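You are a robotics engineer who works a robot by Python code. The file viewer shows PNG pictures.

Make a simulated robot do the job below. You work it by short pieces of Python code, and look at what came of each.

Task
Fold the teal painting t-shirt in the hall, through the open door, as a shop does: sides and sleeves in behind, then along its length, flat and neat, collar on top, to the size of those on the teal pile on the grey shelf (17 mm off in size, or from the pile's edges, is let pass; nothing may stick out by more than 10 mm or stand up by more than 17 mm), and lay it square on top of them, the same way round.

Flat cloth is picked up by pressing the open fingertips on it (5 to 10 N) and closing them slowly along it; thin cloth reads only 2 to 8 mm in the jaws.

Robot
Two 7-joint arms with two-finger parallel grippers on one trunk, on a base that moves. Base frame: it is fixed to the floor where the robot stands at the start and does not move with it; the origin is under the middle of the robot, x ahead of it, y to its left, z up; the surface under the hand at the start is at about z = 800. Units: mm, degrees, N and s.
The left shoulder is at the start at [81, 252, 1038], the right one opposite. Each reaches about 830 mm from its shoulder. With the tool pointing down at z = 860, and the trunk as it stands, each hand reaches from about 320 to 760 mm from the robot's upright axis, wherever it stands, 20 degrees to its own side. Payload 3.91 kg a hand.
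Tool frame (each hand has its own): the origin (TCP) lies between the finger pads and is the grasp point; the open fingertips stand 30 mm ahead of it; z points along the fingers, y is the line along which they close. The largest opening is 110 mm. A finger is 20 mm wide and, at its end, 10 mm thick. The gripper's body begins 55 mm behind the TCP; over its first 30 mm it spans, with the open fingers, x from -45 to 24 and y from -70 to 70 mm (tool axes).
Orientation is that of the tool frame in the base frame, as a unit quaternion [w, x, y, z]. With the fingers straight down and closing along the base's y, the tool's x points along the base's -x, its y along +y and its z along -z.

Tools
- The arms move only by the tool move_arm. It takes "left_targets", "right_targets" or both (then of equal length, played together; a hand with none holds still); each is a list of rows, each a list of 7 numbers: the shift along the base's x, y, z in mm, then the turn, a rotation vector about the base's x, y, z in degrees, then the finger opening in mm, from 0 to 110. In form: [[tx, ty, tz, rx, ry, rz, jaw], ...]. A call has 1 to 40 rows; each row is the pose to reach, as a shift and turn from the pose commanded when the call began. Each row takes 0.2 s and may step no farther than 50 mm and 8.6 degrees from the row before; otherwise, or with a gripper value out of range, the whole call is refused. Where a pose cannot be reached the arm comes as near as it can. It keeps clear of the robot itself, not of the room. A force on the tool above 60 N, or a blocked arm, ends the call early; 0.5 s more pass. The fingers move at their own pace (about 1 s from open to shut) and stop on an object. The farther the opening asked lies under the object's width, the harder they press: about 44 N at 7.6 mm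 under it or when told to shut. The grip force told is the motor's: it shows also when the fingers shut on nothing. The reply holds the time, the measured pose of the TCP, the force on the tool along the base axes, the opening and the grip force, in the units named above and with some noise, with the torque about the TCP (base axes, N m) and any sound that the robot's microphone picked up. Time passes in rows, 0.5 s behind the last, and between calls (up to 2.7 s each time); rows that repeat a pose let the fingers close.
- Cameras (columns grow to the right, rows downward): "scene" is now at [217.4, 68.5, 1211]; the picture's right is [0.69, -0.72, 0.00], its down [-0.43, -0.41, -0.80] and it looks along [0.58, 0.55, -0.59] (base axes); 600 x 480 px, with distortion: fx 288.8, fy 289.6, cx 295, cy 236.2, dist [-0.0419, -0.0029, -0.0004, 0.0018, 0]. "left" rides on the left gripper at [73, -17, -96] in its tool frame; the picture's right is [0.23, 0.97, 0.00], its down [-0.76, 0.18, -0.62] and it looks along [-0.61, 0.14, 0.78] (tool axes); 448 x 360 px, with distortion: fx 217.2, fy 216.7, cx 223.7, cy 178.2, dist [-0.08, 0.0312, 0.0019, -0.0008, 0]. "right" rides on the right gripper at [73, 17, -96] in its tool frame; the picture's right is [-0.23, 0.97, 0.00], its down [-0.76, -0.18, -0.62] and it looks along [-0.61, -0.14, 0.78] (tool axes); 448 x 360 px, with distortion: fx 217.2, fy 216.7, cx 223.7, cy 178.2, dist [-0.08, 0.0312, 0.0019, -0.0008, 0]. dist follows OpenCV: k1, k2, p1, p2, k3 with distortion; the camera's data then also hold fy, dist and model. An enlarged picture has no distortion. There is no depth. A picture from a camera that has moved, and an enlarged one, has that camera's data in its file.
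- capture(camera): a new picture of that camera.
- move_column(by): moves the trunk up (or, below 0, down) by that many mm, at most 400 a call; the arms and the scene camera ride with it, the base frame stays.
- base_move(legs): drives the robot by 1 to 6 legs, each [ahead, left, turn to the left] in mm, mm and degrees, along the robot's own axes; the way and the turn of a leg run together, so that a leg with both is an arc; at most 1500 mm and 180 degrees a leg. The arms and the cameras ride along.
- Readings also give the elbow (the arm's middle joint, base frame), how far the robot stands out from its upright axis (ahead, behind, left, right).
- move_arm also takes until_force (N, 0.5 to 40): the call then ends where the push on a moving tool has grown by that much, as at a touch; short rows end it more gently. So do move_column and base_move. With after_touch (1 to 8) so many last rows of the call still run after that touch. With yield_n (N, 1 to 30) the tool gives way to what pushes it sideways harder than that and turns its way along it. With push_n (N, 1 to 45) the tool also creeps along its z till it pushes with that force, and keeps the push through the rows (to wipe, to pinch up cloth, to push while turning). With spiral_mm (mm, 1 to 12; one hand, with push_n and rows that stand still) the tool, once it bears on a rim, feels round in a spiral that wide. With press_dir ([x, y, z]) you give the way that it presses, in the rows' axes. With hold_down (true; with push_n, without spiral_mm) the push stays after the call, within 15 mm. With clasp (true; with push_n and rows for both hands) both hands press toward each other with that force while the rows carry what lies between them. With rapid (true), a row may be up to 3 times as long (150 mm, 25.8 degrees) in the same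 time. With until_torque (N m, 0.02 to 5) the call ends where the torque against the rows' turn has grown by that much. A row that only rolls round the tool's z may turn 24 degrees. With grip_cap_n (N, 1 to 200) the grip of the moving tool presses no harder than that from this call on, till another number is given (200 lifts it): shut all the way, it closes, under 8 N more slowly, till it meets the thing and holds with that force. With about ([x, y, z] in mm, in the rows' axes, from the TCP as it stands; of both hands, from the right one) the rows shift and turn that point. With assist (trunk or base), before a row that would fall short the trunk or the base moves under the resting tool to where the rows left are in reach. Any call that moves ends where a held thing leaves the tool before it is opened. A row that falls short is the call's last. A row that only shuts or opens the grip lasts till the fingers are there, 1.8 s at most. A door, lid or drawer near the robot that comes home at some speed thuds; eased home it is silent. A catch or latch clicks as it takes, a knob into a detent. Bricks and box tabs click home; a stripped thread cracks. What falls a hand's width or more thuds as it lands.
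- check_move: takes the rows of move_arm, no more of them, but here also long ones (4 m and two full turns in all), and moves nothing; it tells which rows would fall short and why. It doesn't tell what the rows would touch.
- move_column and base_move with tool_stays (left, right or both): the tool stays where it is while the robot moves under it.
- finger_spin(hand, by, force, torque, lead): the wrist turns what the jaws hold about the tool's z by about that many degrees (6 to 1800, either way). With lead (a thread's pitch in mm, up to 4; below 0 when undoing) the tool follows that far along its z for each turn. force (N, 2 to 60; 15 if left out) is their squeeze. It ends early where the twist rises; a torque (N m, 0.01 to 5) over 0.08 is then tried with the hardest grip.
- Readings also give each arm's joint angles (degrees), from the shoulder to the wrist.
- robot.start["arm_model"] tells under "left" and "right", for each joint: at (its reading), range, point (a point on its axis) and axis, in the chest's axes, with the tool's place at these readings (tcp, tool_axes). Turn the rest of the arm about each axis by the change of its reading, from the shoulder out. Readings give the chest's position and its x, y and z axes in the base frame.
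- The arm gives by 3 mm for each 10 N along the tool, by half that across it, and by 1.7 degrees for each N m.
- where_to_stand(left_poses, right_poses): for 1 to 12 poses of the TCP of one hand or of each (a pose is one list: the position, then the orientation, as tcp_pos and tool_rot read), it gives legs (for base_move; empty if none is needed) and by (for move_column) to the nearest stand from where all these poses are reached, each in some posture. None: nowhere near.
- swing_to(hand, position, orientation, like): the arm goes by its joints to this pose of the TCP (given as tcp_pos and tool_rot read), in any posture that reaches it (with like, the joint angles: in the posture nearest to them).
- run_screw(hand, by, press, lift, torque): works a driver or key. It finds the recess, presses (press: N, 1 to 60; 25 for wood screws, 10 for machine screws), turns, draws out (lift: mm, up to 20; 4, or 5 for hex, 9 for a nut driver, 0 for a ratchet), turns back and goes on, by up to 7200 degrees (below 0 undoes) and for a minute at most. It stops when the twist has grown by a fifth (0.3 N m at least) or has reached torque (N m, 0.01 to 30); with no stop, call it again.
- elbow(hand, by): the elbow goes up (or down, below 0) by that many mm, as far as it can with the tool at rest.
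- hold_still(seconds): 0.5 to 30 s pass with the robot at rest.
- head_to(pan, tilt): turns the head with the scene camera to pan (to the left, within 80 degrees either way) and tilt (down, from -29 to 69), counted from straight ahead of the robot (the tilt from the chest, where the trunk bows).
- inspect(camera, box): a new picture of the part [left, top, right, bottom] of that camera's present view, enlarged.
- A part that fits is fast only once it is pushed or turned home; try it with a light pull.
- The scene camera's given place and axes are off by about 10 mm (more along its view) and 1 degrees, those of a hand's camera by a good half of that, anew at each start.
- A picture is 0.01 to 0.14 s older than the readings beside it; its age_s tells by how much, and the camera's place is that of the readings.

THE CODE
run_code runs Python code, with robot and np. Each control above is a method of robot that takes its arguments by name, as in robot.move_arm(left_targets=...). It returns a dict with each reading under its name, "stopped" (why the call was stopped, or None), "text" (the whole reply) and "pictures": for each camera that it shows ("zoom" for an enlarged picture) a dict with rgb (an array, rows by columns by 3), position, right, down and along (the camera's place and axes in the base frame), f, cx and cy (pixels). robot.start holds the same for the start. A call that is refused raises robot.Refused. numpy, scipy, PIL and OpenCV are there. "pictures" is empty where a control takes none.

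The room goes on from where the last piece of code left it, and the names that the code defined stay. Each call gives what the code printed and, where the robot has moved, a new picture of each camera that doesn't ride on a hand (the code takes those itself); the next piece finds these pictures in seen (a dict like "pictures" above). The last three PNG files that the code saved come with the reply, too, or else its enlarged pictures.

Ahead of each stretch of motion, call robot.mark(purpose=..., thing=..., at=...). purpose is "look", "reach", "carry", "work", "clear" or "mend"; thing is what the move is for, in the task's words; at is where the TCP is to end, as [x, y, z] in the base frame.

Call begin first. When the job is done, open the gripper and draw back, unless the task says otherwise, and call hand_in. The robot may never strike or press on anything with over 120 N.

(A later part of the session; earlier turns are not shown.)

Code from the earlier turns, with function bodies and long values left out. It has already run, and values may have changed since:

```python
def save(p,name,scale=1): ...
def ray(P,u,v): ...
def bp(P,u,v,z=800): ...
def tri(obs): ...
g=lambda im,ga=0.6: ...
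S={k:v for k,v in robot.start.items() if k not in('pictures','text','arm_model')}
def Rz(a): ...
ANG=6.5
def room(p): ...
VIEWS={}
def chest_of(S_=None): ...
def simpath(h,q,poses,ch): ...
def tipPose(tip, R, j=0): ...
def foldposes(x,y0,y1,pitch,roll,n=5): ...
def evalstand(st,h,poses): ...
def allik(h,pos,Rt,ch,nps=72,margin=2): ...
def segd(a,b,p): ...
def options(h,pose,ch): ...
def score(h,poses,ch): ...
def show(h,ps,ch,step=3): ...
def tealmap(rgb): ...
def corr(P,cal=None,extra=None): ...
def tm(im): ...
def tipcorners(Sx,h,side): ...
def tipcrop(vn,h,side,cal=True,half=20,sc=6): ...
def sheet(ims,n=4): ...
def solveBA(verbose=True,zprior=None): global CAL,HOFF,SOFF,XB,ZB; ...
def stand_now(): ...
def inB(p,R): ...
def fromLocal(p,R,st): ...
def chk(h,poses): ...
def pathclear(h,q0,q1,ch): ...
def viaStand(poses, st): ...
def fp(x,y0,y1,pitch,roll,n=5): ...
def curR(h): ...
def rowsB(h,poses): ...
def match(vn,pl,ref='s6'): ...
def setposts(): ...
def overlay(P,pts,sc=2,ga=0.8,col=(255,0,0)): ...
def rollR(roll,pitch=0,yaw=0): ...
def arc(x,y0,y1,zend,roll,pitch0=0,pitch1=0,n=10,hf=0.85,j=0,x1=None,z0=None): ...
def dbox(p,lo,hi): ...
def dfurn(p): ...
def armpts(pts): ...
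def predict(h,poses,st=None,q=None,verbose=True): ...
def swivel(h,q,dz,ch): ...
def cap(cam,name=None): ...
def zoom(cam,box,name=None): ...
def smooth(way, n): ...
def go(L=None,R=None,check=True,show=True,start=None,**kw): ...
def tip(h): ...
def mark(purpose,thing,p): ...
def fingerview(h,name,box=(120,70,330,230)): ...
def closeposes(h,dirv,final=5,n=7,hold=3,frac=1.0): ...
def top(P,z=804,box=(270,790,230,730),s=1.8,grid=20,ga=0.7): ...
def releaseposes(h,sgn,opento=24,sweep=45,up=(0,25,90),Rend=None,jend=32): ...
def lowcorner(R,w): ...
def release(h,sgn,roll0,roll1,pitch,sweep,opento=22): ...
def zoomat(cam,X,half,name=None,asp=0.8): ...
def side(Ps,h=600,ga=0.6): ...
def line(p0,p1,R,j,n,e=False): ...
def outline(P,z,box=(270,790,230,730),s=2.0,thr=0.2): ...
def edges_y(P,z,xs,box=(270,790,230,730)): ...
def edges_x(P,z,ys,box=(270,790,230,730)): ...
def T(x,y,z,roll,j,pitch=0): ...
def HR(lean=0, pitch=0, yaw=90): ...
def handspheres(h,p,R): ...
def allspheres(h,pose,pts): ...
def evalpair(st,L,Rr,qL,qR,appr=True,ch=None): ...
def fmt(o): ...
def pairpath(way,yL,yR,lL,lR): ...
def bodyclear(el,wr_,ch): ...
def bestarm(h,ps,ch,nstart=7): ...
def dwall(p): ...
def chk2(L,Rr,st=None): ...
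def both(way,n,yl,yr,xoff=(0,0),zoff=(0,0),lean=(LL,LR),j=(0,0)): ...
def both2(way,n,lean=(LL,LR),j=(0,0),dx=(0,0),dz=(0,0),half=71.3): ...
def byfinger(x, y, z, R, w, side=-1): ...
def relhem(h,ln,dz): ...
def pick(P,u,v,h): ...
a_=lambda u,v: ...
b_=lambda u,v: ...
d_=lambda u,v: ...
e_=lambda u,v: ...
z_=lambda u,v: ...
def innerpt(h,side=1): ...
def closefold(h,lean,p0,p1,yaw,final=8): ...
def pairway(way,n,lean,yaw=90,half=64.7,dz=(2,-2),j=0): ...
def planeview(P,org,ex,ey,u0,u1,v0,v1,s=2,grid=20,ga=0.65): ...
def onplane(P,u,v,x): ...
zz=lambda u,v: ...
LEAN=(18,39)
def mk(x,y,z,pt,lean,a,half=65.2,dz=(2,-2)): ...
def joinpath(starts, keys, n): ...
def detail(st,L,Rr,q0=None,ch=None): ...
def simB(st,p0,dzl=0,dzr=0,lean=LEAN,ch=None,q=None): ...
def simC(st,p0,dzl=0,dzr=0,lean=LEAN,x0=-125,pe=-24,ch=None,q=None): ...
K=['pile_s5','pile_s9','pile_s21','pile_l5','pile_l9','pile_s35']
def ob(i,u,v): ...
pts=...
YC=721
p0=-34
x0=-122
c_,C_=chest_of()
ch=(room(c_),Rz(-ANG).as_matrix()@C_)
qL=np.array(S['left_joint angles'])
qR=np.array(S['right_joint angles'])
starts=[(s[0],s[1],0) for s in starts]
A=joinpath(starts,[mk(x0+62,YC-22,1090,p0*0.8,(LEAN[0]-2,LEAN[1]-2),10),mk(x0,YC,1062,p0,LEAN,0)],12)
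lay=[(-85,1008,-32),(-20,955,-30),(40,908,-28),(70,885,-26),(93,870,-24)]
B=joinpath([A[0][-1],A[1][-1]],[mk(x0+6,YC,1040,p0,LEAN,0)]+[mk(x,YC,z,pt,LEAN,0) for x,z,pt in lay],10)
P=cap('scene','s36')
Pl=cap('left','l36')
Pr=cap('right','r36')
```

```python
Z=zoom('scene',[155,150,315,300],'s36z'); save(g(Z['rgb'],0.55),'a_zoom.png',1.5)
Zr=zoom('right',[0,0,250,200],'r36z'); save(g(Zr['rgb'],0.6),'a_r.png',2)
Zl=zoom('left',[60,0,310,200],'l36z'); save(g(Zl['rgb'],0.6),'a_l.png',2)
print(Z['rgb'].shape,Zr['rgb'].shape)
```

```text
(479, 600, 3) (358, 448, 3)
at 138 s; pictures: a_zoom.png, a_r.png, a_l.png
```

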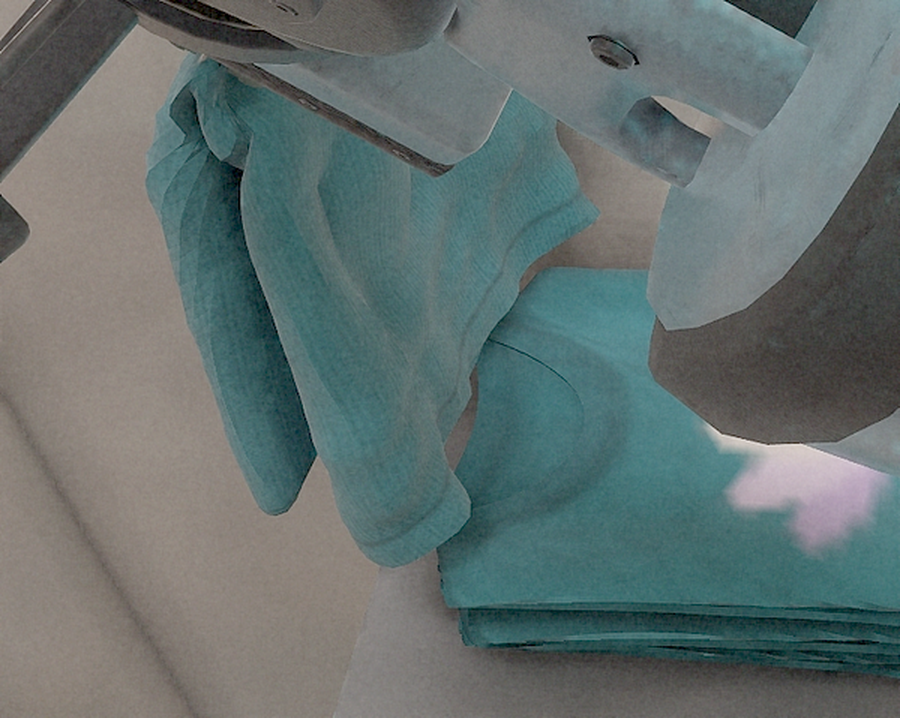

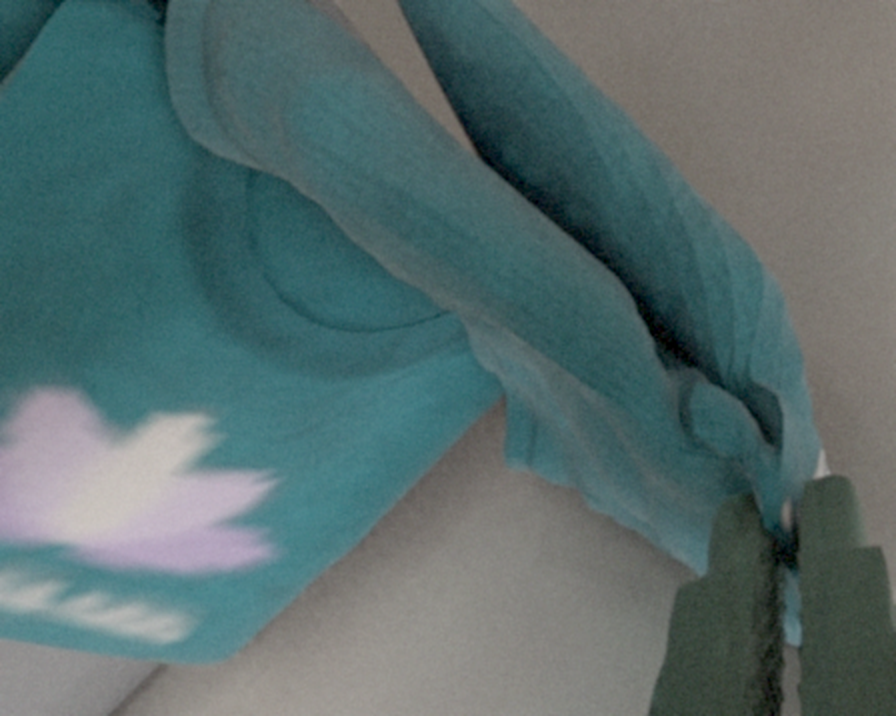

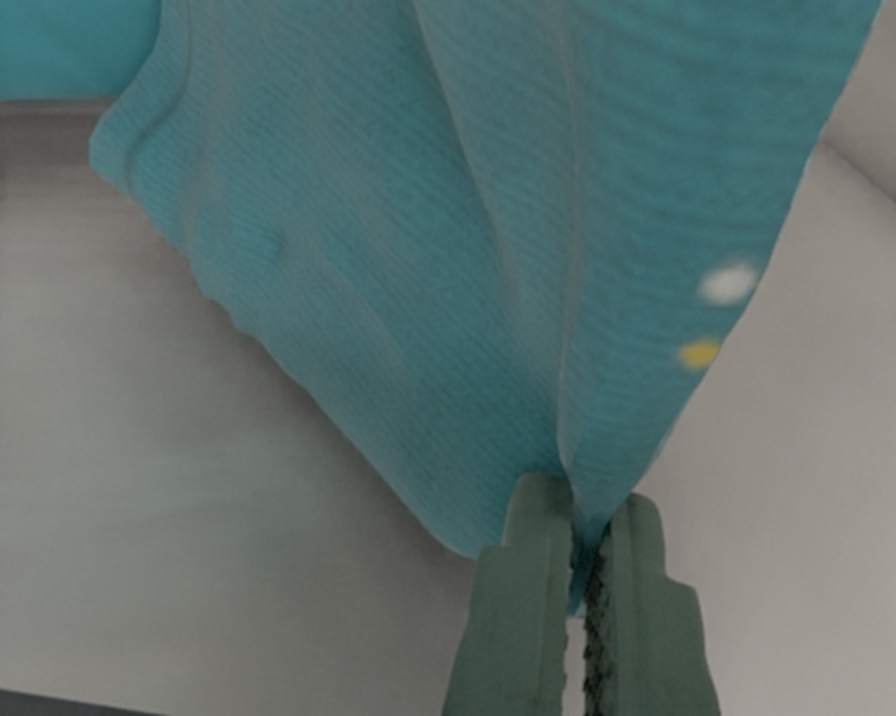

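```python
X,e=tri([pick(Z,597,212,718),pick(Zr,508,465,716),pick(Zl,92,160,716)]); print('far hem',np.round(room(X),1),np.round(e,1))
X,e=tri([pick(Zr,508,465,716),pick(Zl,92,160,716)]); print('far hem hands',np.round(room(X),1),np.round(e,1))
X,e=tri([pick(Z,468,510,718),pick(Zr,185,135,716)]); print('near hem',np.round(room(X),1),np.round(e,1))
X,e=tri([pick(Z,440,548,718),pick(Zr,165,50,716)]); print('near hem2',np.round(room(X),1),np.round(e,1))
for y in(627,635): 
    o,w=ray(*pick(Z,385,565,718)); o=room(o); w=room(w); print('hem low',np.round(o+w*(y-o[1])/w[1]))
    o,w=ray(*pick(Z,275,513,718)); o=room(o); w=room(w); print('shoulder low',np.round(o+w*(y-o[1])/w[1]))
# pile from the right hand camera
for n,(u,v) in dict(farfold=(225,660),faredge=(500,395),collarfar=(455,313)).items():
    print(n,[np.round(room(bp(*pick(Zr,u,v,716),z))) for z in(840,850)])
print('pile far edge, left cam',[np.round(room(bp(*pick(Zl,u,100,716),z))) for u in(10,110) for z in(840,850)])
print('wall/shelf, left cam',[np.round(room(bp(*pick(Zl,u,113,716),797))) for u in(10,90)])
X,e=tri([pick(Zr,228,660,716),ob(0,463,124),ob(2,1412,34),ob(3,222,878)]); print('far fold',np.round(room(X),1),np.round(e,1))
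```

```text
far hem [-65.7 814.6 873. ] [1.3 0.4 1.2]
far hem hands [-66.4 813.1 874.8] [0.3 0.3]
near hem [-84.  643.7 876.7] [0.8 0.8]
near hem2 [-95.2 637.3 861.8] [0.8 0.8]
hem low [-111.  627.  865.]
shoulder low [-144.  627.  892.]
hem low [-116.  635.  854.]
shoulder low [-150.  635.  881.]
farfold [array([101., 817., 840.]), array([ 94., 806., 850.])]
faredge [array([-86., 816., 840.]), array([-86., 805., 850.])]
collarfar [array([-99., 766., 840.]), array([-99., 757., 850.])]
pile far edge, left cam [array([-51., 813., 840.]), array([-52., 809., 850.]), array([-78., 813., 840.]), array([-77., 809., 850.])]
wall/shelf, left cam [array([-49., 836., 797.]), array([-74., 836., 797.])]
far fold [ 98.8 810.5 841.5] [4.3 2.8 2.6 5.8]
at 138 s; pictures: none, as the robot has not moved
```

```python
YC=719
c_,C_=chest_of(); ch=(room(c_),Rz(-ANG).as_matrix()@C_)
qL=np.array(S['left_joint angles']); qR=np.array(S['right_joint angles'])
starts=[(s[0],s[1],0) for s in (curR('left'),curR('right'))]
def planL(xm,yaw,zl,pt=-34,n1=5,n2=14):
    A=joinpath(starts,[mk(xm+6,YC,1052,pt,LEAN,yaw*0.8),mk(xm,YC,zl,pt,LEAN,yaw)],n1)
    lay=[(-110,zl-8,-33,yaw*0.5),(-60,zl-33,-32,0),(-10,950,-30,0),(40,910,-28,0),(72,884,-26,0)]
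    B=joinpath([A[0][-1],A[1][-1]],[mk(x,YC,z,p_,LEAN,a) for x,z,p_,a in lay],n2)
    return A,B
for xm,yaw in[(-150,0),(-150,8),(-155,10),(-148,12)]:
    A,B=planL(xm,yaw,1016)
    print(xm,yaw,np.round(A[0][-1][0]+A[0][-1][1].apply([0,0,30])),np.round(A[1][-1][0]+A[1][-1][1].apply([0,0,30])),fmt(evalpair(None,A[0]+B[0],A[1]+B[1],qL,qR,False,ch))); print('   ',chk2(A[0]+B[0],A[1]+B[1]))
```

```text
-150 0 [-150.  784. 1018.] [-150.  654. 1014.] l err 0 jm 10 wall 27 furn 159 body 155 | r err 0 jm 4 wall 171 furn 81 body 91 | pair -10
    right hand would fall short: row 2, 3, 4, 5 (row 2: the arm would meet the robot's body; short by 5.0 mm and 0.0 degrees; another posture of the arm reaches the last pose; with assist the robot looks for a place from which the rows are in reach)
-150 8 [-159.  784. 1018.] [-141.  654. 1014.] l err 0 jm 9 wall 22 furn 159 body 154 | r err 0 jm 7 wall 170 furn 77 body 93 | pair -8
    every row is in reach
-155 10 [-166.  783. 1018.] [-144.  655. 1014.] l err 0 jm 8 wall 19 furn 159 body 154 | r err 0 jm 7 wall 169 furn 77 body 94 | pair -8
    every row is in reach
-148 12 [-162.  783. 1018.] [-134.  655. 1014.] l err 0 jm 8 wall 16 furn 159 body 154 | r err 0 jm 8 wall 168 furn 75 body 94 | pair -8
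    every row is in reach
at 138 s; pictures: scene
```

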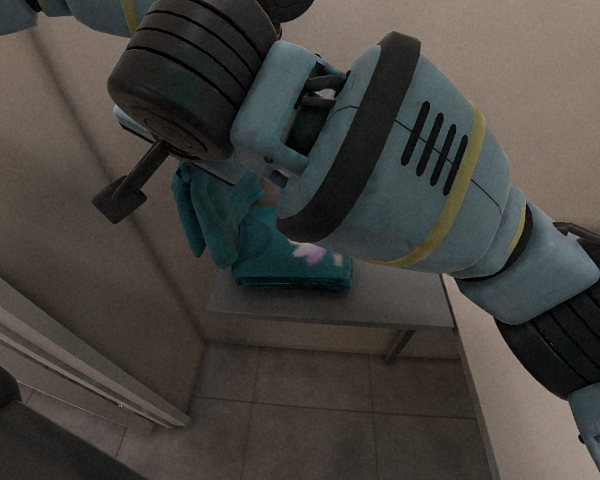

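```python
keys=[mk(-144,YC,1052,-34,LEAN,6.4),mk(-150,YC,1020,-34,LEAN,8)]
A=joinpath(starts,keys,5)
B=joinpath([A[0][-1],A[1][-1]],[mk(-110,YC,1012,-33,LEAN,4),mk(-60,YC,992,-32,LEAN,0),mk(-30,YC,975,-31,LEAN,0)],9)
detail(None,A[0]+B[0],A[1]+B[1],ch=ch)
mark('carry','folded teal t-shirt onto the teal pile',[-15,YC,998])
r=go(A[0]+B[0],A[1]+B[1])
print(tip('left'),tip('right'))
P=cap('scene','s37'); Z=zoom('scene',[175,170,375,330],'s37z'); save(g(Z['rgb'],0.55),'a_zoom.png',1.5)
Pl=cap('left','l37'); save(g(Pl['rgb'],0.7),'a_left.png',1.6)
Pr=cap('right','r37'); save(g(Pr['rgb'],0.7),'a_right.png',1.6)
```

```text
0 [-134.  785. 1063.] pair -9 fa50 body wall 31 body qL [ 154.   29. -118.   85.   88. -105.   56.] qR [112. -16. -65.  88.  45. -81.  89.]
1 [-147.  784. 1058.] pair -5 fa50 body wall 27 body qL [ 154.   30. -118.   85.   88. -106.   58.] qR [111. -16. -65.  87.  47. -79.  86.]
2 [-154.  784. 1048.] pair -1 fa50 body wall 24 body qL [ 153.   31. -119.   85.   88. -106.   60.] qR [110. -16. -65.  87.  47. -77.  84.]
3 [-158.  784. 1034.] pair 4 fa50 body wall 23 body qL [ 152.   32. -119.   86.   88. -105.   61.] qR [109. -15. -67.  88.  46. -75.  84.]
4 [-159.  784. 1022.] pair 8 fa50 body wall 22 body qL [ 151.   32. -120.   87.   87. -104.   62.] qR [108. -15. -68.  88.  46. -74.  84.]
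5 [-149.  784. 1021.] pair 8 fa50 body wall 23 body qL [ 150.   31. -119.   86.   88. -104.   63.] qR [107. -14. -68.  89.  45. -75.  85.]
6 [-135.  784. 1018.] pair 9 fa50 body wall 25 body qL [ 150.   29. -119.   86.   88. -104.   63.] qR [107. -12. -68.  91.  45. -76.  86.]
7 [-118.  784. 1015.] pair 9 cam body wall 28 body qL [ 149.   27. -118.   85.   88. -103.   63.] qR [107. -11. -68.  94.  44. -78.  87.]
8 [ -99.  784. 1010.] pair 9 cam body wall 30 body qL [ 148.   25. -118.   84.   88. -102.   63.] qR [106.  -9. -68.  96.  43. -79.  88.]
9 [ -80.  784. 1003.] pair 10 cam body wall 32 body qL [ 147.   23. -117.   83.   88. -101.   63.] qR [105.  -7. -69.  98.  42. -79.  89.]
10 [-63. 784. 995.] pair 9 cam body wall 34 body qL [ 146.   21. -117.   82.   88. -100.   63.] qR [105.  -5. -69. 100.  41. -80.  90.]
11 [-49. 784. 988.] pair 9 cam body wall 35 body qL [ 145.   19. -116.   80.   88. -100.   64.] qR [104.  -2. -69. 102.  41. -80.  90.]
12 [-38. 784. 982.] pair 9 cam body wall 35 body qL [ 144.   17. -116.   79.   88.  -99.   64.] qR [103.  -1. -70. 104.  41. -80.  90.]
13 [-30. 784. 977.] pair 9 cam body wall 35 body qL [ 143.   16. -116.   78.   88.  -99.   65.] qR [103.   1. -70. 105.  41. -80.  89.]
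  left err 0.2 wall 34 furn 234 jm 9 q [ 143.   16. -116.   78.   88.  -99.   65.] elbow [-195.  581. 1210.]
  right err 0.2 wall 236 furn 118 jm 7 q [103.   1. -70. 105.  41. -80.  89.] elbow [ 337.  448. 1005.]
t 141.4 stopped: None
  left [-101.7, 767.6, 1001.5] [0.097, 0.682, -0.665, -0.288] F [0.0, -0.1, 0.2] w 5.6 g 17.2 elb [-258.0, 556.0, 1209.9] q [142.5, 16.2, -115.7, 77.4, 87.9, -99.4, 64.7]
  right [-90.2, 628.7, 993.0] [0.027, -0.614, 0.674, 0.409] F [0.7, -2.6, -2.0] w 6.3 g 16.6 elb [282.9, 483.0, 1005.2] q [102.3, 0.6, -69.8, 104.6, 40.8, -79.8, 90.0]
  base [-3.9, 131.3, 81.0] out [650.0, 300.0, 400.0, 320.0] chest [5.0, 185.8, 1106.7] head [20.0, 48.1]
  >> left joints allow a turn about the tool's z of: [230.0, -110.0]
  >> right joints allow a turn about the tool's z of: [110.0, -270.0]
[-28.9 783.4 977. ] [-30.4 653.9 973.1]
at 142 s; pictures: scene, a_zoom.png, a_left.png, a_right.png
```

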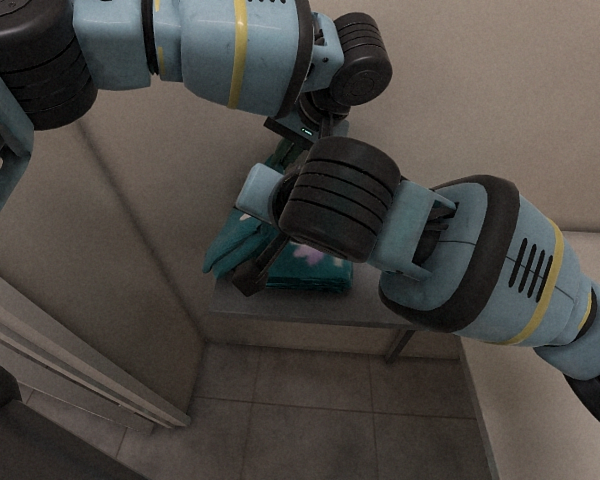

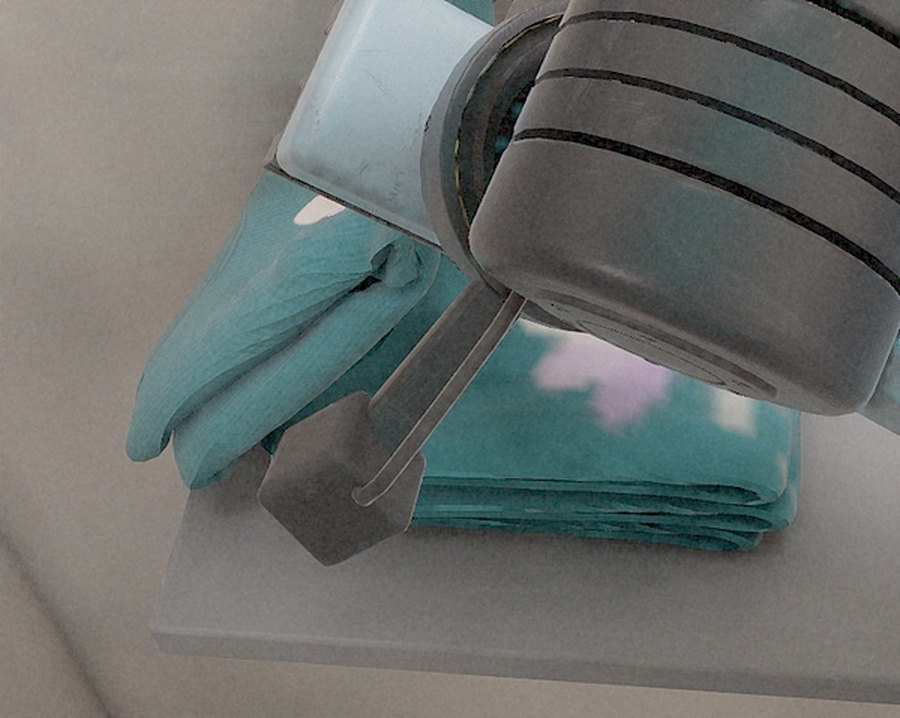

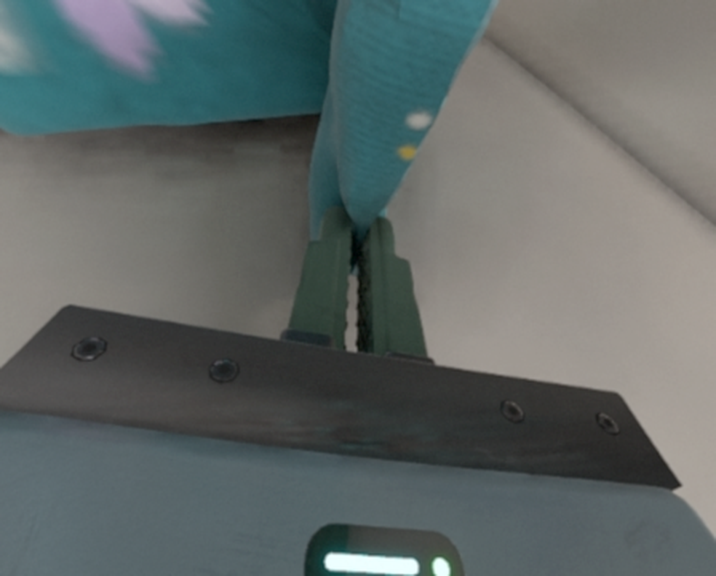

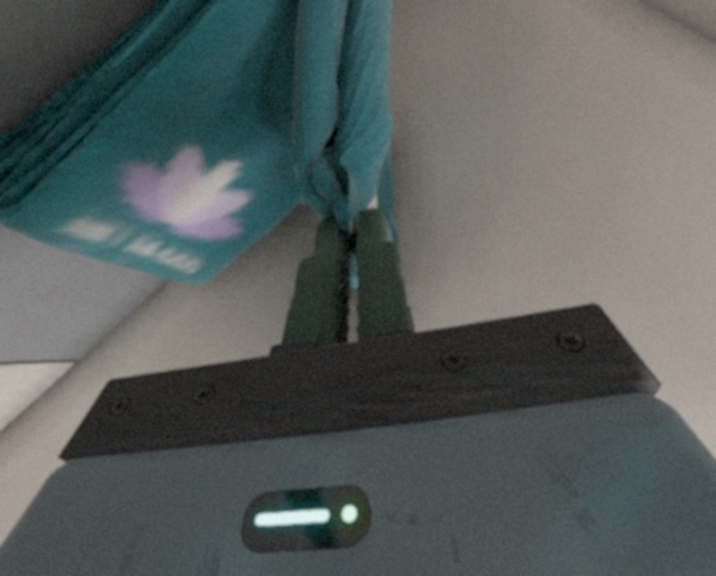

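```python
c_,C_=chest_of(); ch=(room(c_),Rz(-ANG).as_matrix()@C_)
qL=np.array(S['left_joint angles']); qR=np.array(S['right_joint angles'])
starts=[(s[0],s[1],0) for s in (curR('left'),curR('right'))]
for pe in(-35,-45,-52,-60):
    B=joinpath(starts,[mk(20,YC,938,-31+(pe+31)*0.45,LEAN,0),mk(55,YC,905,-31+(pe+31)*0.8,LEAN,0),mk(75,YC,886,pe,LEAN,0)],9)
    C=joinpath([B[0][-1],B[1][-1]],[mk(95,YC,872,pe,LEAN,0),mk(135,YC,895,pe,LEAN,0)],4)
    o=evalpair(None,B[0]+C[0],B[1]+C[1],qL,qR,False,ch); print(pe,fmt(o),np.round(o['left']['q']),np.round(o['right']['q']),np.round(o['right']['el'])); print('   ',chk2(B[0]+C[0],B[1]+C[1]))
# where the packet's near edge and the pile are now
Zr=zoom('right',[0,0,300,240],'r37z'); save(g(Zr['rgb'],0.6),'a_r.png',2)
Zl=zoom('left',[0,0,320,200],'l37z'); save(g(Zl['rgb'],0.6),'a_l.png',2)
```

```text
-35 l err 5 jm 1 wall 35 furn 136 body 115 | r err 0 jm 25 wall 172 furn 54 body 131 | pair -28 [ 117.  -22.  -91.   18.   53. -104.   46.] [ 91.  30. -68. 116.  46. -61.  78.] [485. 353. 960.]
    left hand would fall short: row 12, 13 (row 12: the arm would meet the robot's body; short by 15.0 mm and 0.0 degrees; no clear posture reaches the last pose from here; it does with the base 100.0 mm ahead and 0.0 to the left and the trunk moved by -150.0; it does with the tool turned by [-2.0, -29.0, -8.0] degrees about the base axes; with assist the robot looks for a place from which the rows are in reach)
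-45 l err 24 jm 1 wall 35 furn 105 body 117 | r err 0 jm 26 wall 172 furn 35 body 131 | pair -36 [ 115.  -22.  -90.   21.   45. -109.   44.] [ 86.  33. -65. 116.  48. -51.  78.] [494. 332. 944.]
    left hand would fall short: row 10, 11, 12, 13 (row 10: the arm would meet the robot's body; short by 12.0 mm and 0.0 degrees; no clear posture reaches the last pose from here; it does with the base 71.0 mm ahead and -71.0 to the left and the trunk moved by -150.0; with assist the robot looks for a place from which the rows are in reach)
-52 l err 37 jm 1 wall 35 furn 92 body 120 | r err 0 jm 26 wall 172 furn 23 body 132 | pair -44 [ 112.  -22.  -87.   23.   36. -113.   42.] [ 83.  35. -64. 115.  51. -44.  78.] [499. 319. 935.]
    left hand would fall short: row 8, 9, 10, 11, 12, 13 (row 8: the arm would meet the robot's body; short by 6.0 mm and 1.0 degrees; no clear posture reaches the last pose from here; it does with the base 71.0 mm ahead and -71.0 to the left and the trunk moved by -150.0; with assist the robot looks for a place from which the rows are in reach)
-60 l err 50 jm 1 wall 35 furn 77 body 120 | r err 0 jm 26 wall 172 furn 11 body 132 | pair -55 [ 114.  -22. -104.   25.   49. -114.   42.] [ 81.  36. -64. 114.  54. -35.  78.] [504. 306. 927.]
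    left hand would fall short: row 7, 8, 9, 10, 11, 12, 13 (row 7: the arm would meet the robot's body; short by 7.0 mm and 1.0 degrees; no clear posture reaches the last pose from here; it does with the base 0.0 mm ahead and -200.0 to the left and the trunk moved by -150.0; with assist the robot looks for a place from which the rows are in reach)
at 142 s; pictures: scene, a_r.png, a_l.png
```

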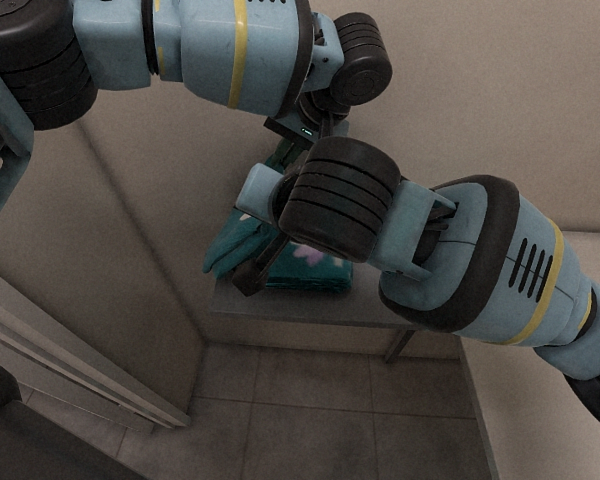

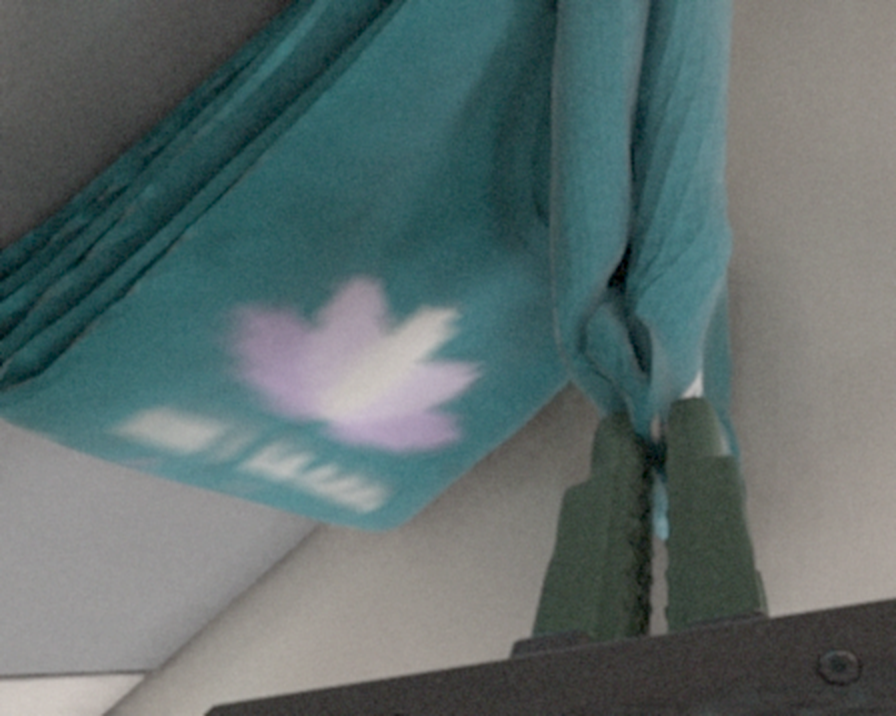

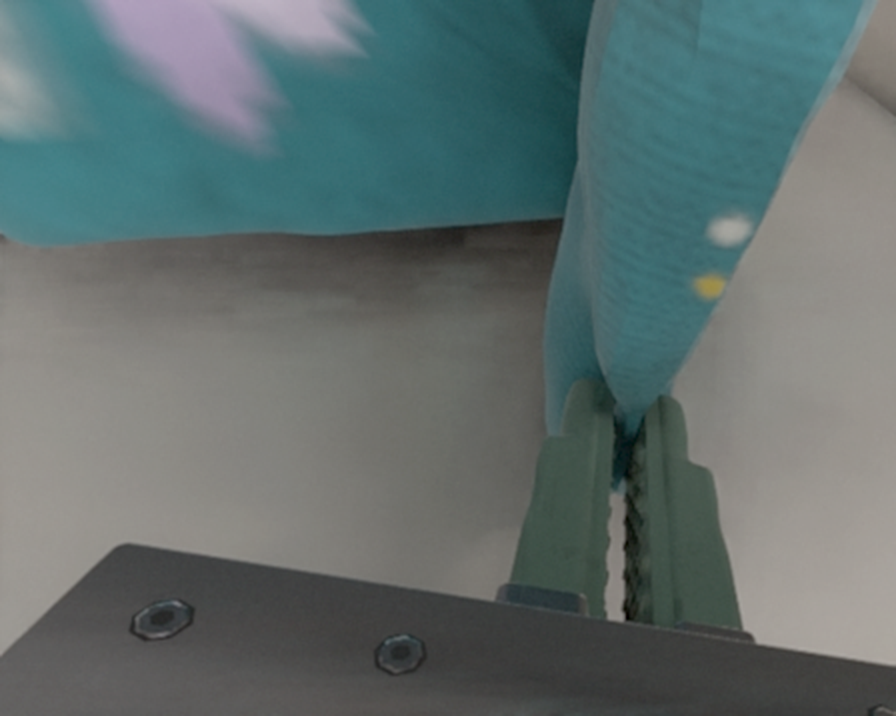

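```python
def mk2(x,y,z,pl,pr,lean=LEAN,a=0,dx=0):
    return [mk(x+dx,y,z,pl,lean,a)[0],mk(x-dx,y,z,pr,lean,a)[1]]
for pl,pr in[(-35,-35),(-35,-42),(-38,-45),(-35,-50)]:
    B=joinpath(starts,[mk2(15,YC,940,-31+(pl+31)*.5,-31+(pr+31)*.5),mk2(45,YC,909,-31+(pl+31)*.85,-31+(pr+31)*.85),mk2(62,YC,888,pl,pr)],8)
    C=joinpath([B[0][-1],B[1][-1]],[mk2(88,YC,872,pl,pr),mk2(100,YC,874,pl,pr)],4)
    o=evalpair(None,B[0]+C[0],B[1]+C[1],qL,qR,False,ch); print(pl,pr,fmt(o),np.round(o['left']['q']),np.round(o['right']['q']),np.round(o['right']['el'])); print('   ',chk2(B[0]+C[0],B[1]+C[1]))
```

```text
-35 -35 l err 0 jm 11 wall 35 furn 134 body 134 | r err 0 jm 25 wall 172 furn 53 body 131 | pair 2 [ 125.  -12. -119.   38.   85.  -98.   58.] [ 89.  25. -71. 114.  40. -61.  81.] [459. 365. 944.]
    every row is in reach
-35 -42 l err 0 jm 11 wall 35 furn 134 body 134 | r err 0 jm 26 wall 172 furn 39 body 132 | pair 8 [ 125.  -12. -119.   38.   85.  -98.   58.] [ 85.  27. -68. 114.  41. -55.  82.] [466. 350. 931.]
    every row is in reach
-38 -45 l err 0 jm 7 wall 35 furn 129 body 129 | r err 0 jm 26 wall 172 furn 34 body 132 | pair 2 [ 123.  -16. -121.   33.   84.  -99.   55.] [ 84.  28. -67. 114.  42. -52.  82.] [468. 344. 926.]
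    every row is in reach
-35 -50 l err 0 jm 11 wall 35 furn 134 body 134 | r err 0 jm 26 wall 172 furn 25 body 132 | pair 8 [ 125.  -12. -119.   38.   85.  -98.   58.] [ 82.  29. -66. 114.  43. -47.  82.] [472. 334. 918.]
    every row is in reach
at 142 s; pictures: scene
```

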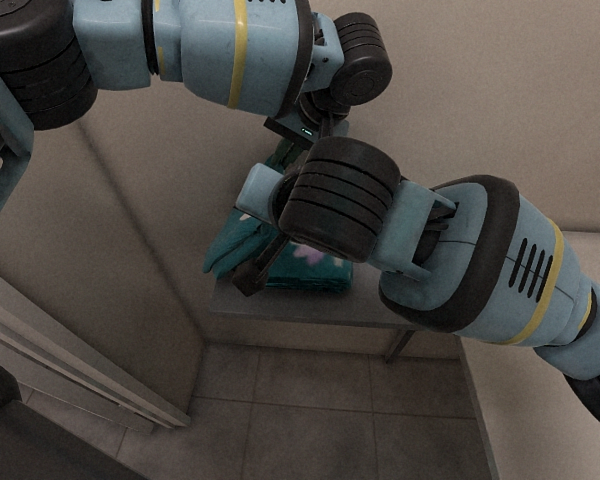

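```python
pl,pr=-36,-40
B=joinpath(starts,[mk2(15,YC,940,-31+(pl+31)*.5,-31+(pr+31)*.5),mk2(45,YC,909,-31+(pl+31)*.85,-31+(pr+31)*.85),mk2(64,YC,886,pl,pr)],8)
mark('carry','folded teal t-shirt onto the teal pile',[81,YC,908])
r=go(B[0],B[1])
print(tip('left'),tip('right'))
P=cap('scene','s38'); Z=zoom('scene',[195,170,395,330],'s38z'); save(g(Z['rgb'],0.55),'a_zoom.png',1.5)
Pl=cap('left','l38'); save(g(Pl['rgb'],0.7),'a_left.png',1.6)
Pr=cap('right','r38'); save(g(Pr['rgb'],0.7),'a_right.png',1.6)
```

```text
left err 0.3 wall 51 furn 145 jm 16 q [ 129.   -4. -119.   52.   85.  -98.   63.] elbow [ -74.  570. 1134.]
  right err 0.3 wall 252 furn 47 jm 26 q [ 88.  21. -69. 113.  38. -61.  85.] elbow [437. 375. 934.]
t 143.9 stopped: None
  left [-7.5, 779.7, 910.9] [0.126, 0.668, -0.663, -0.314] F [-0.2, 0.2, 0.5] w 5.6 g 17.0 elb [-141.1, 558.9, 1132.1] q [128.5, -3.9, -117.5, 52.6, 83.7, -98.7, 62.5]
  right [7.2, 639.6, 901.9] [-0.031, -0.587, 0.674, 0.448] F [0.4, -2.5, -1.8] w 6.3 g 16.3 elb [391.0, 421.0, 933.0] q [87.3, 20.8, -69.1, 113.1, 38.2, -60.8, 84.0]
  base [-3.9, 131.3, 81.0] out [680.0, 300.0, 310.0, 410.0] chest [5.0, 185.8, 1106.8] head [20.0, 48.1]
  >> left joints allow a turn about the tool's z of: [230.0, -110.0]
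  >> right joints allow a turn about the tool's z of: [130.0, -360.0]
[ 64.2 784.9 887.8] [ 64.6 653.5 884. ]
at 145 s; pictures: scene, a_zoom.png, a_left.png, a_right.png
```

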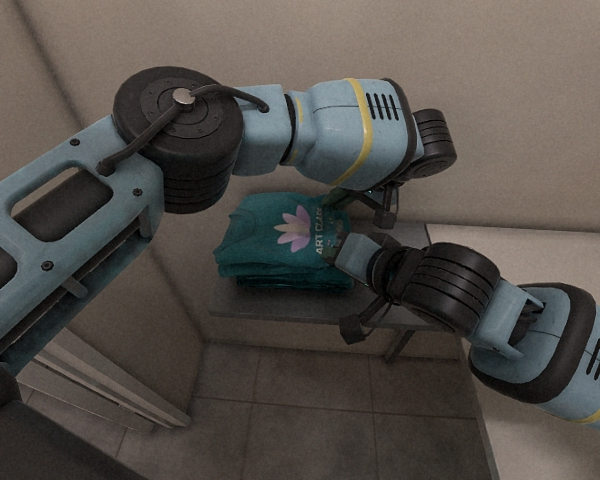

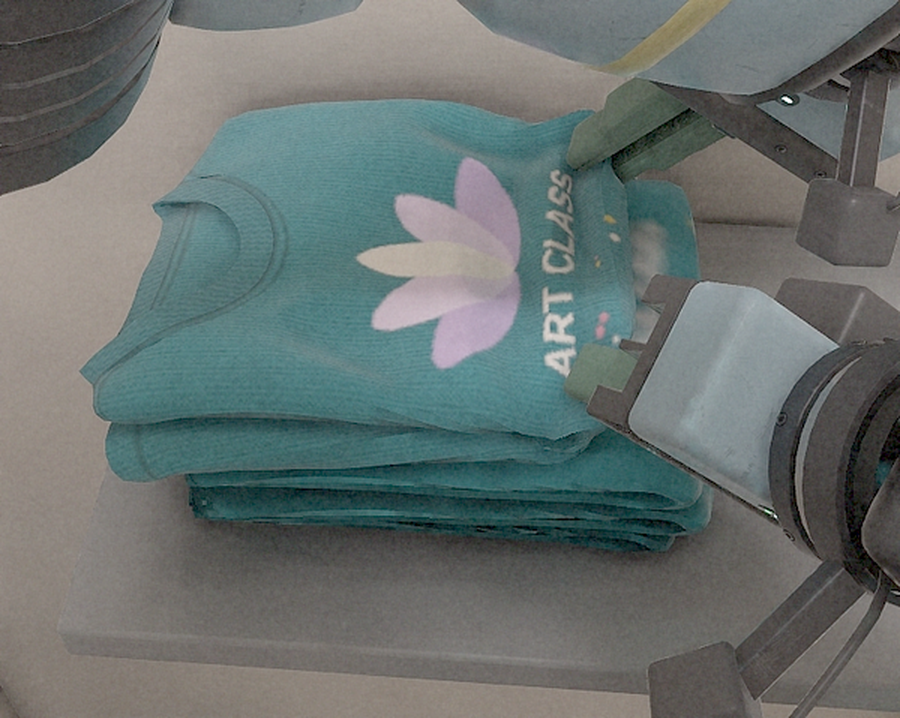

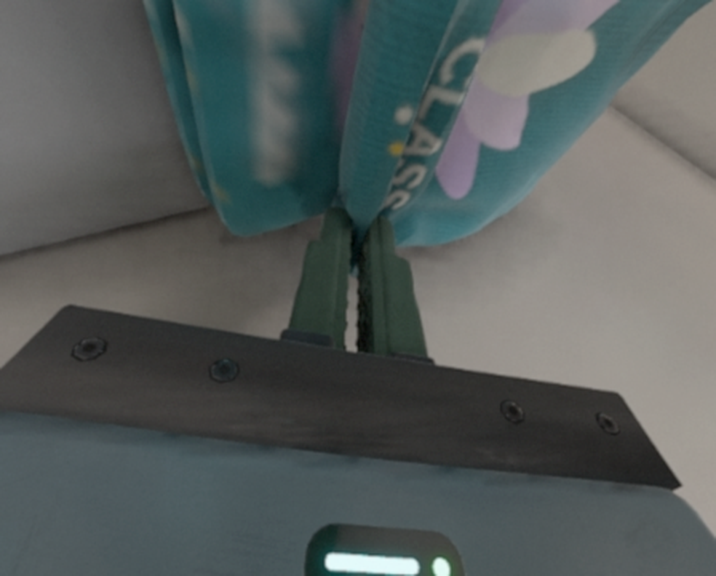

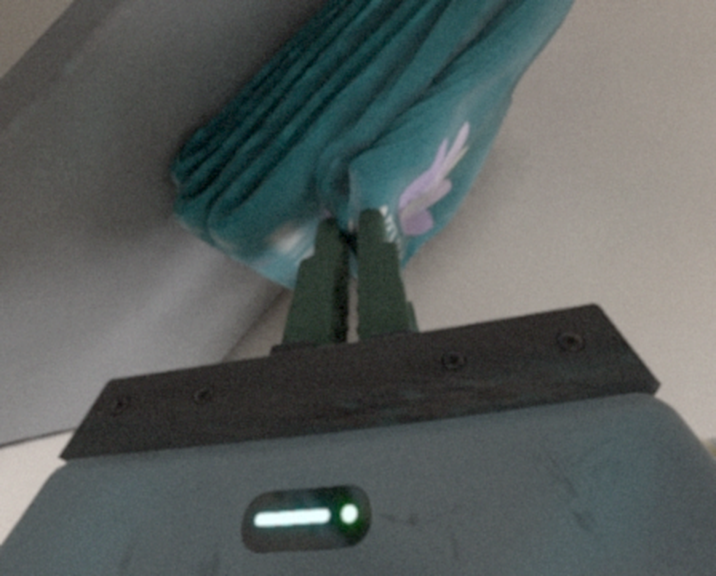

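```python
def T(P,z,box=(-160,140,590,850),s=2.4): 
    im=top(P,z,box=box,s=s,grid=20,ga=0.55); return np.array(im)
save(np.hstack([T(VIEWS['pile_s35'],845),T(Z,855),T(Z,872)]),'a_top.png')
Zr=zoom('right',[80,0,380,240],'r38z'); save(g(Zr['rgb'],0.55),'a_r.png',2)
Zl=zoom('left',[80,0,400,200],'l38z'); save(g(Zl['rgb'],0.6),'a_l.png',2)
```

```text
at 146 s; pictures: a_top.png, a_r.png, a_l.png
```

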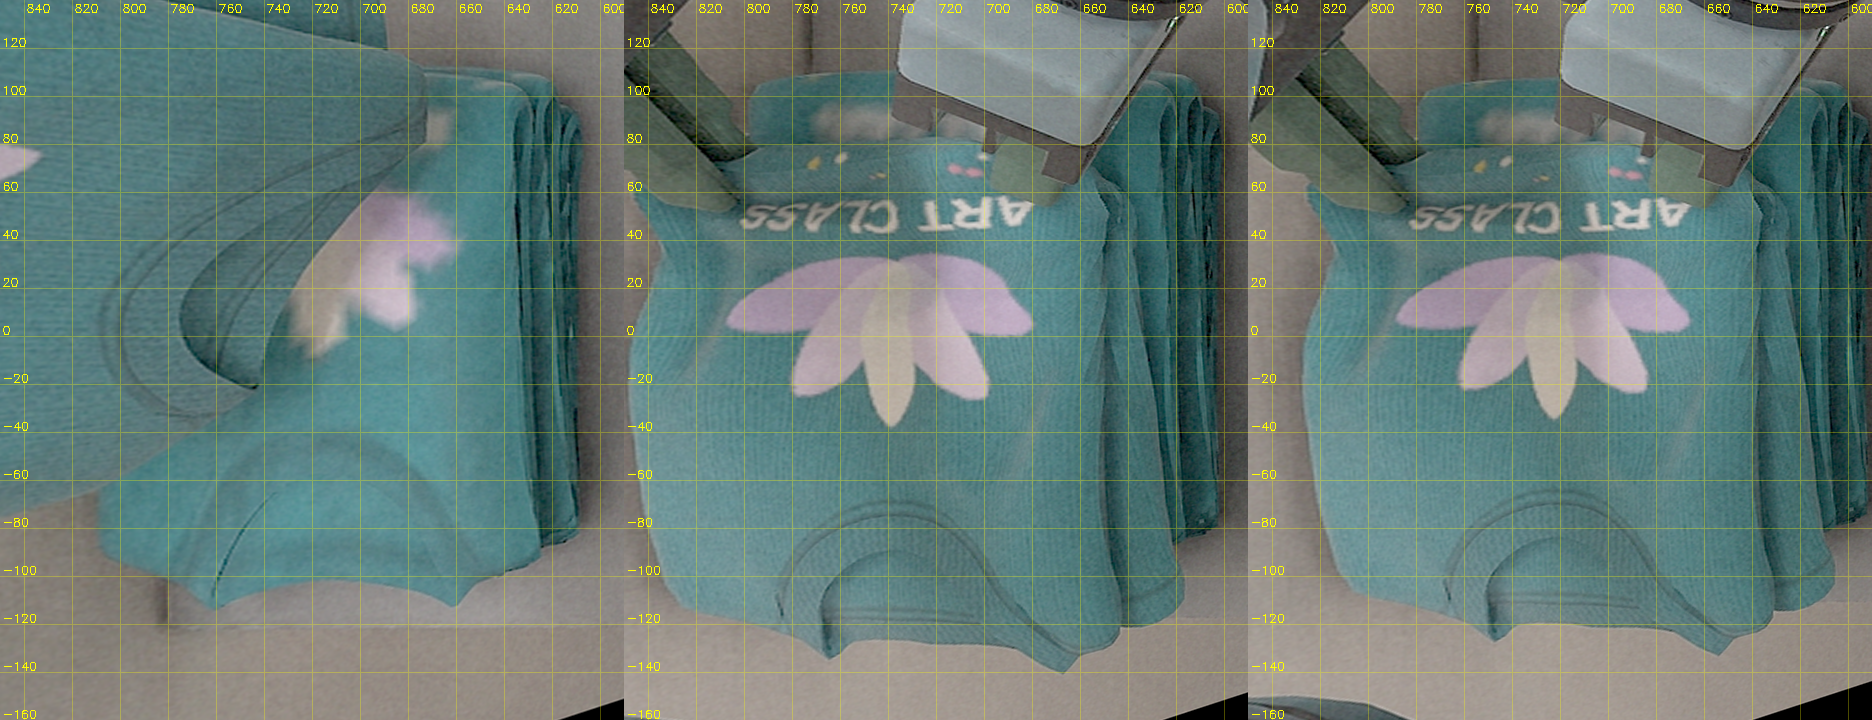

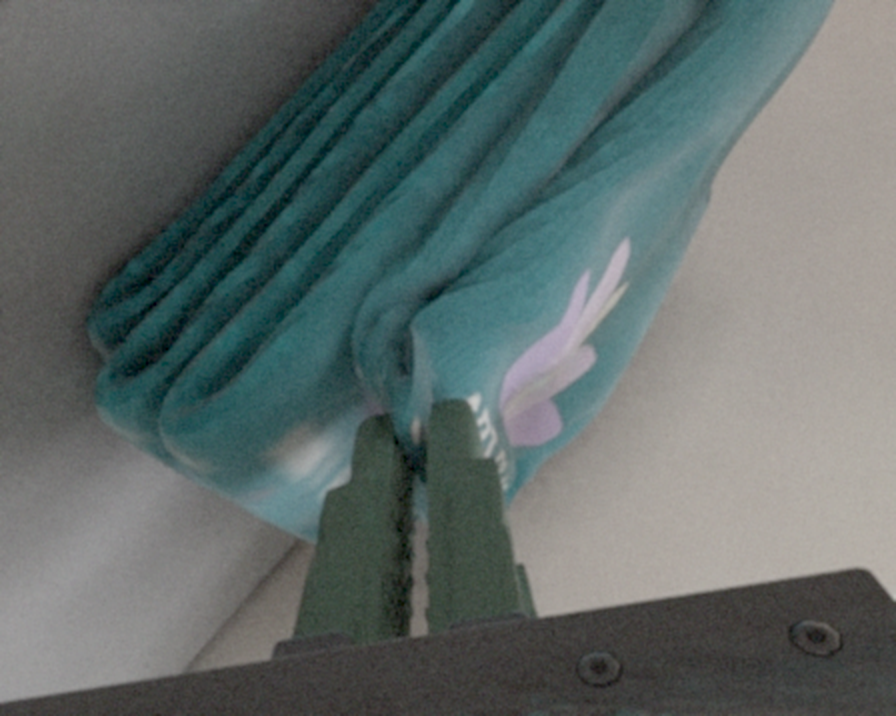

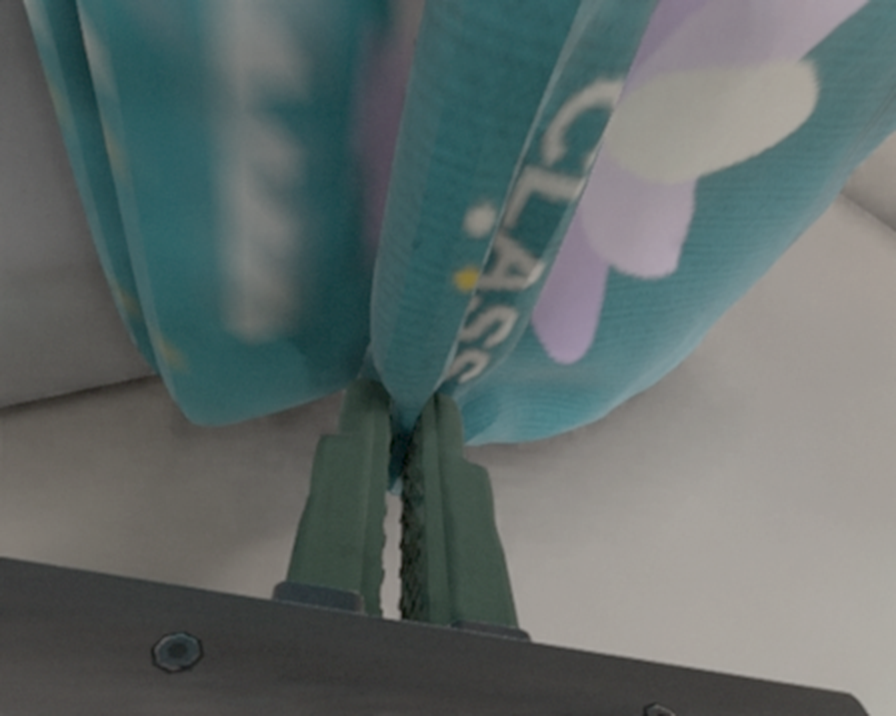

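```python
F={'far petal':[(Z,468,158,718),(Zl,567,362,716),(Zr,556,436,716)],'far2':[(Z,398,197,718),(Zl,668,276,716),(Zr,595,352,716)],'mid':[(Z,356,258,718),(Zl,816,75,716),(Zr,627,283,716)],
'near2':[(Z,372,326,718),(Zr,627,238,716)],'near':[(Z,440,368,718),(Zr,587,271,716)],'near fold corner top':[(Z,557,440,718),(Zr,414,326,716)],
'pile far fold corner':[(Z,682,186,718),(Zl,200,424,716)],'pile near fold':[(Z,700,490,718),(Zr,162,420,716)],'yellow':[(Z,607,219,718),(Zl,467,277,716)]}
for n,l in F.items():
    X,e=tri([pick(*a) for a in l]); print(n,np.round(room(X),1),np.round(e,1))
for z in(860,870,880):
    print(z,'left cam far edge',[np.round(room(bp(*pick(Zl,u,v,716),z))[:2]) for u,v in[(480,444),(560,436),(680,362),(800,232),(890,140)]])
    print(z,'scene far edge',[np.round(room(bp(*pick(Z,u,v,718),z))[:2]) for u,v in[(585,112),(530,124),(430,100),(330,100),(245,112)]])
    print(z,'scene near edge top',[np.round(room(bp(*pick(Z,u,v,718),z))[:2]) for u,v in[(557,440),(400,423),(250,418),(105,418)]])
for z in(840,850,860):
    print(z,'scene near edge hem',[np.round(room(bp(*pick(Z,u,v,718),z))[:2]) for u,v in[(560,463),(400,466),(250,472),(135,481),(108,450)]])
    print(z,'right cam near edge hem',[np.round(room(bp(*pick(Zr,u,v,716),z))[:2]) for u,v in[(356,320),(430,240),(520,130),(605,5)]])
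    print(z,'pile far edge left cam',[np.round(room(bp(*pick(Zl,u,v,716),z))[:2]) for u,v in[(200,424),(270,414),(340,392)]])
```

```text
far petal [  6.8 779.8 883.9] [3.9 5.1 2.5]
far2 [-23.5 758.4 878.9] [5.  6.7 4.2]
mid [-33.1 713.8 880.8] [0.5 0.9 0.8]
near2 [-21.5 675.8 882.6] [0.6 0.6]
near [  6.9 652.  888.7] [0.8 0.8]
near fold corner top [ 50.3 632.4 874.7] [1.9 1.9]
pile far fold corner [105.4 792.9 862. ] [3.8 3.8]
pile near fold [105.6 643.2 833.7] [4. 4.]
yellow [ 68.1 734.5 895. ] [3.4 3.4]
860 left cam far edge [array([-13., 862.]), array([-74., 883.]), array([-141.,  852.]), array([-155.,  782.]), array([-166.,  745.])]
860 scene far edge [array([ 60., 838.]), array([ 34., 827.]), array([-15., 842.]), array([-63., 838.]), array([-103.,  826.])]
860 scene near edge top [array([ 52., 644.]), array([ -8., 648.]), array([-66., 646.]), array([-122.,  641.])]
870 left cam far edge [array([  1., 844.]), array([-53., 863.]), array([-114.,  835.]), array([-126.,  772.]), array([-136.,  739.])]
870 scene far edge [array([ 60., 826.]), array([ 34., 816.]), array([-13., 829.]), array([-61., 826.]), array([-99., 814.])]
870 scene near edge top [array([ 52., 637.]), array([ -7., 640.]), array([-63., 638.]), array([-118.,  634.])]
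880 left cam far edge [array([ 16., 826.]), array([-33., 842.]), array([-86., 818.]), array([-97., 761.]), array([-106.,  732.])]
880 scene far edge [array([ 59., 814.]), array([ 35., 804.]), array([-12., 817.]), array([-58., 814.]), array([-96., 803.])]
880 scene near edge top [array([ 52., 630.]), array([ -6., 633.]), array([-61., 631.]), array([-114.,  627.])]
840 scene near edge hem [array([ 54., 648.]), array([ -8., 642.]), array([-66., 634.]), array([-110.,  626.]), array([-124.,  640.])]
840 right cam near edge hem [array([ 46., 667.]), array([ 14., 668.]), array([-26., 665.]), array([-62., 656.])]
840 pile far edge left cam [array([ 99., 825.]), array([ 76., 830.]), array([ 50., 828.])]
850 scene near edge hem [array([ 54., 641.]), array([ -7., 635.]), array([-64., 627.]), array([-107.,  620.]), array([-121.,  633.])]
850 right cam near edge hem [array([ 50., 651.]), array([ 22., 652.]), array([-15., 650.]), array([-47., 641.])]
850 pile far edge left cam [array([102., 813.]), array([ 81., 817.]), array([ 57., 816.])]
860 scene near edge hem [array([ 54., 634.]), array([ -6., 628.]), array([-61., 621.]), array([-103.,  614.]), array([-117.,  626.])]
860 right cam near edge hem [array([ 54., 635.]), array([ 29., 636.]), array([ -3., 634.]), array([-32., 627.])]
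860 pile far edge left cam [array([105., 801.]), array([ 85., 805.]), array([ 64., 804.])]
at 146 s; pictures: none, as the robot has not moved
```

```python
starts=[(s[0],s[1],0) for s in (curR('left'),curR('right'))]
B=joinpath(starts,[mk2(76,YC-3,882,pl,pr,dx=-0.7),mk2(87,YC-5,878,pl,pr,dx=-1.5)],4)
mark('carry','folded teal t-shirt square on the teal pile',[104,YC-5,900])
r=go(B[0],B[1])
print(tip('left'),tip('right'))
P=cap('scene','s39'); Z=zoom('scene',[195,170,395,330],'s39z'); save(g(Z['rgb'],0.55),'a_zoom.png',1.5)
save(np.hstack([T(VIEWS['pile_s35'],853),T(Z,860),T(Z,878)]),'a_top.png')
Pl=cap('left','l39'); Pr=cap('right','r39'); save(side([Pl,Pr],600),'a_hands.png')
```

```text
left err 0.2 wall 52 furn 137 jm 14 q [ 126.   -9. -118.   46.   84.  -99.   61.] elbow [ -52.  561. 1119.]
  right err 0.1 wall 253 furn 44 jm 29 q [ 86.  25. -69. 115.  39. -59.  83.] elbow [456. 358. 931.]
t 147.3 stopped: None
  left [14.7, 776.2, 904.5] [0.133, 0.67, -0.66, -0.313] F [-0.6, 0.2, 0.8] w 5.6 g 17.4 elb [-112.9, 551.0, 1118.1] q [126.1, -8.9, -117.2, 45.1, 83.5, -99.8, 60.6]
  right [31.7, 637.8, 894.4] [-0.035, -0.585, 0.674, 0.45] F [0.1, -2.9, -1.4] w 6.3 g 16.0 elb [413.1, 407.0, 930.0] q [85.8, 25.0, -68.2, 114.9, 39.7, -58.5, 82.2]
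  base [-3.9, 131.3, 81.0] out [680.0, 300.0, 320.0, 440.0] chest [4.9, 185.7, 1106.8] head [20.0, 48.1]
  >> left joints allow a turn about the tool's z of: [230.0, -110.0]
  >> right joints allow a turn about the tool's z of: [140.0, -360.0]
[ 85.5 778.6 881.4] [ 88.5 648.9 876.6]
at 147 s; pictures: scene, a_zoom.png, a_top.png, a_hands.png
```

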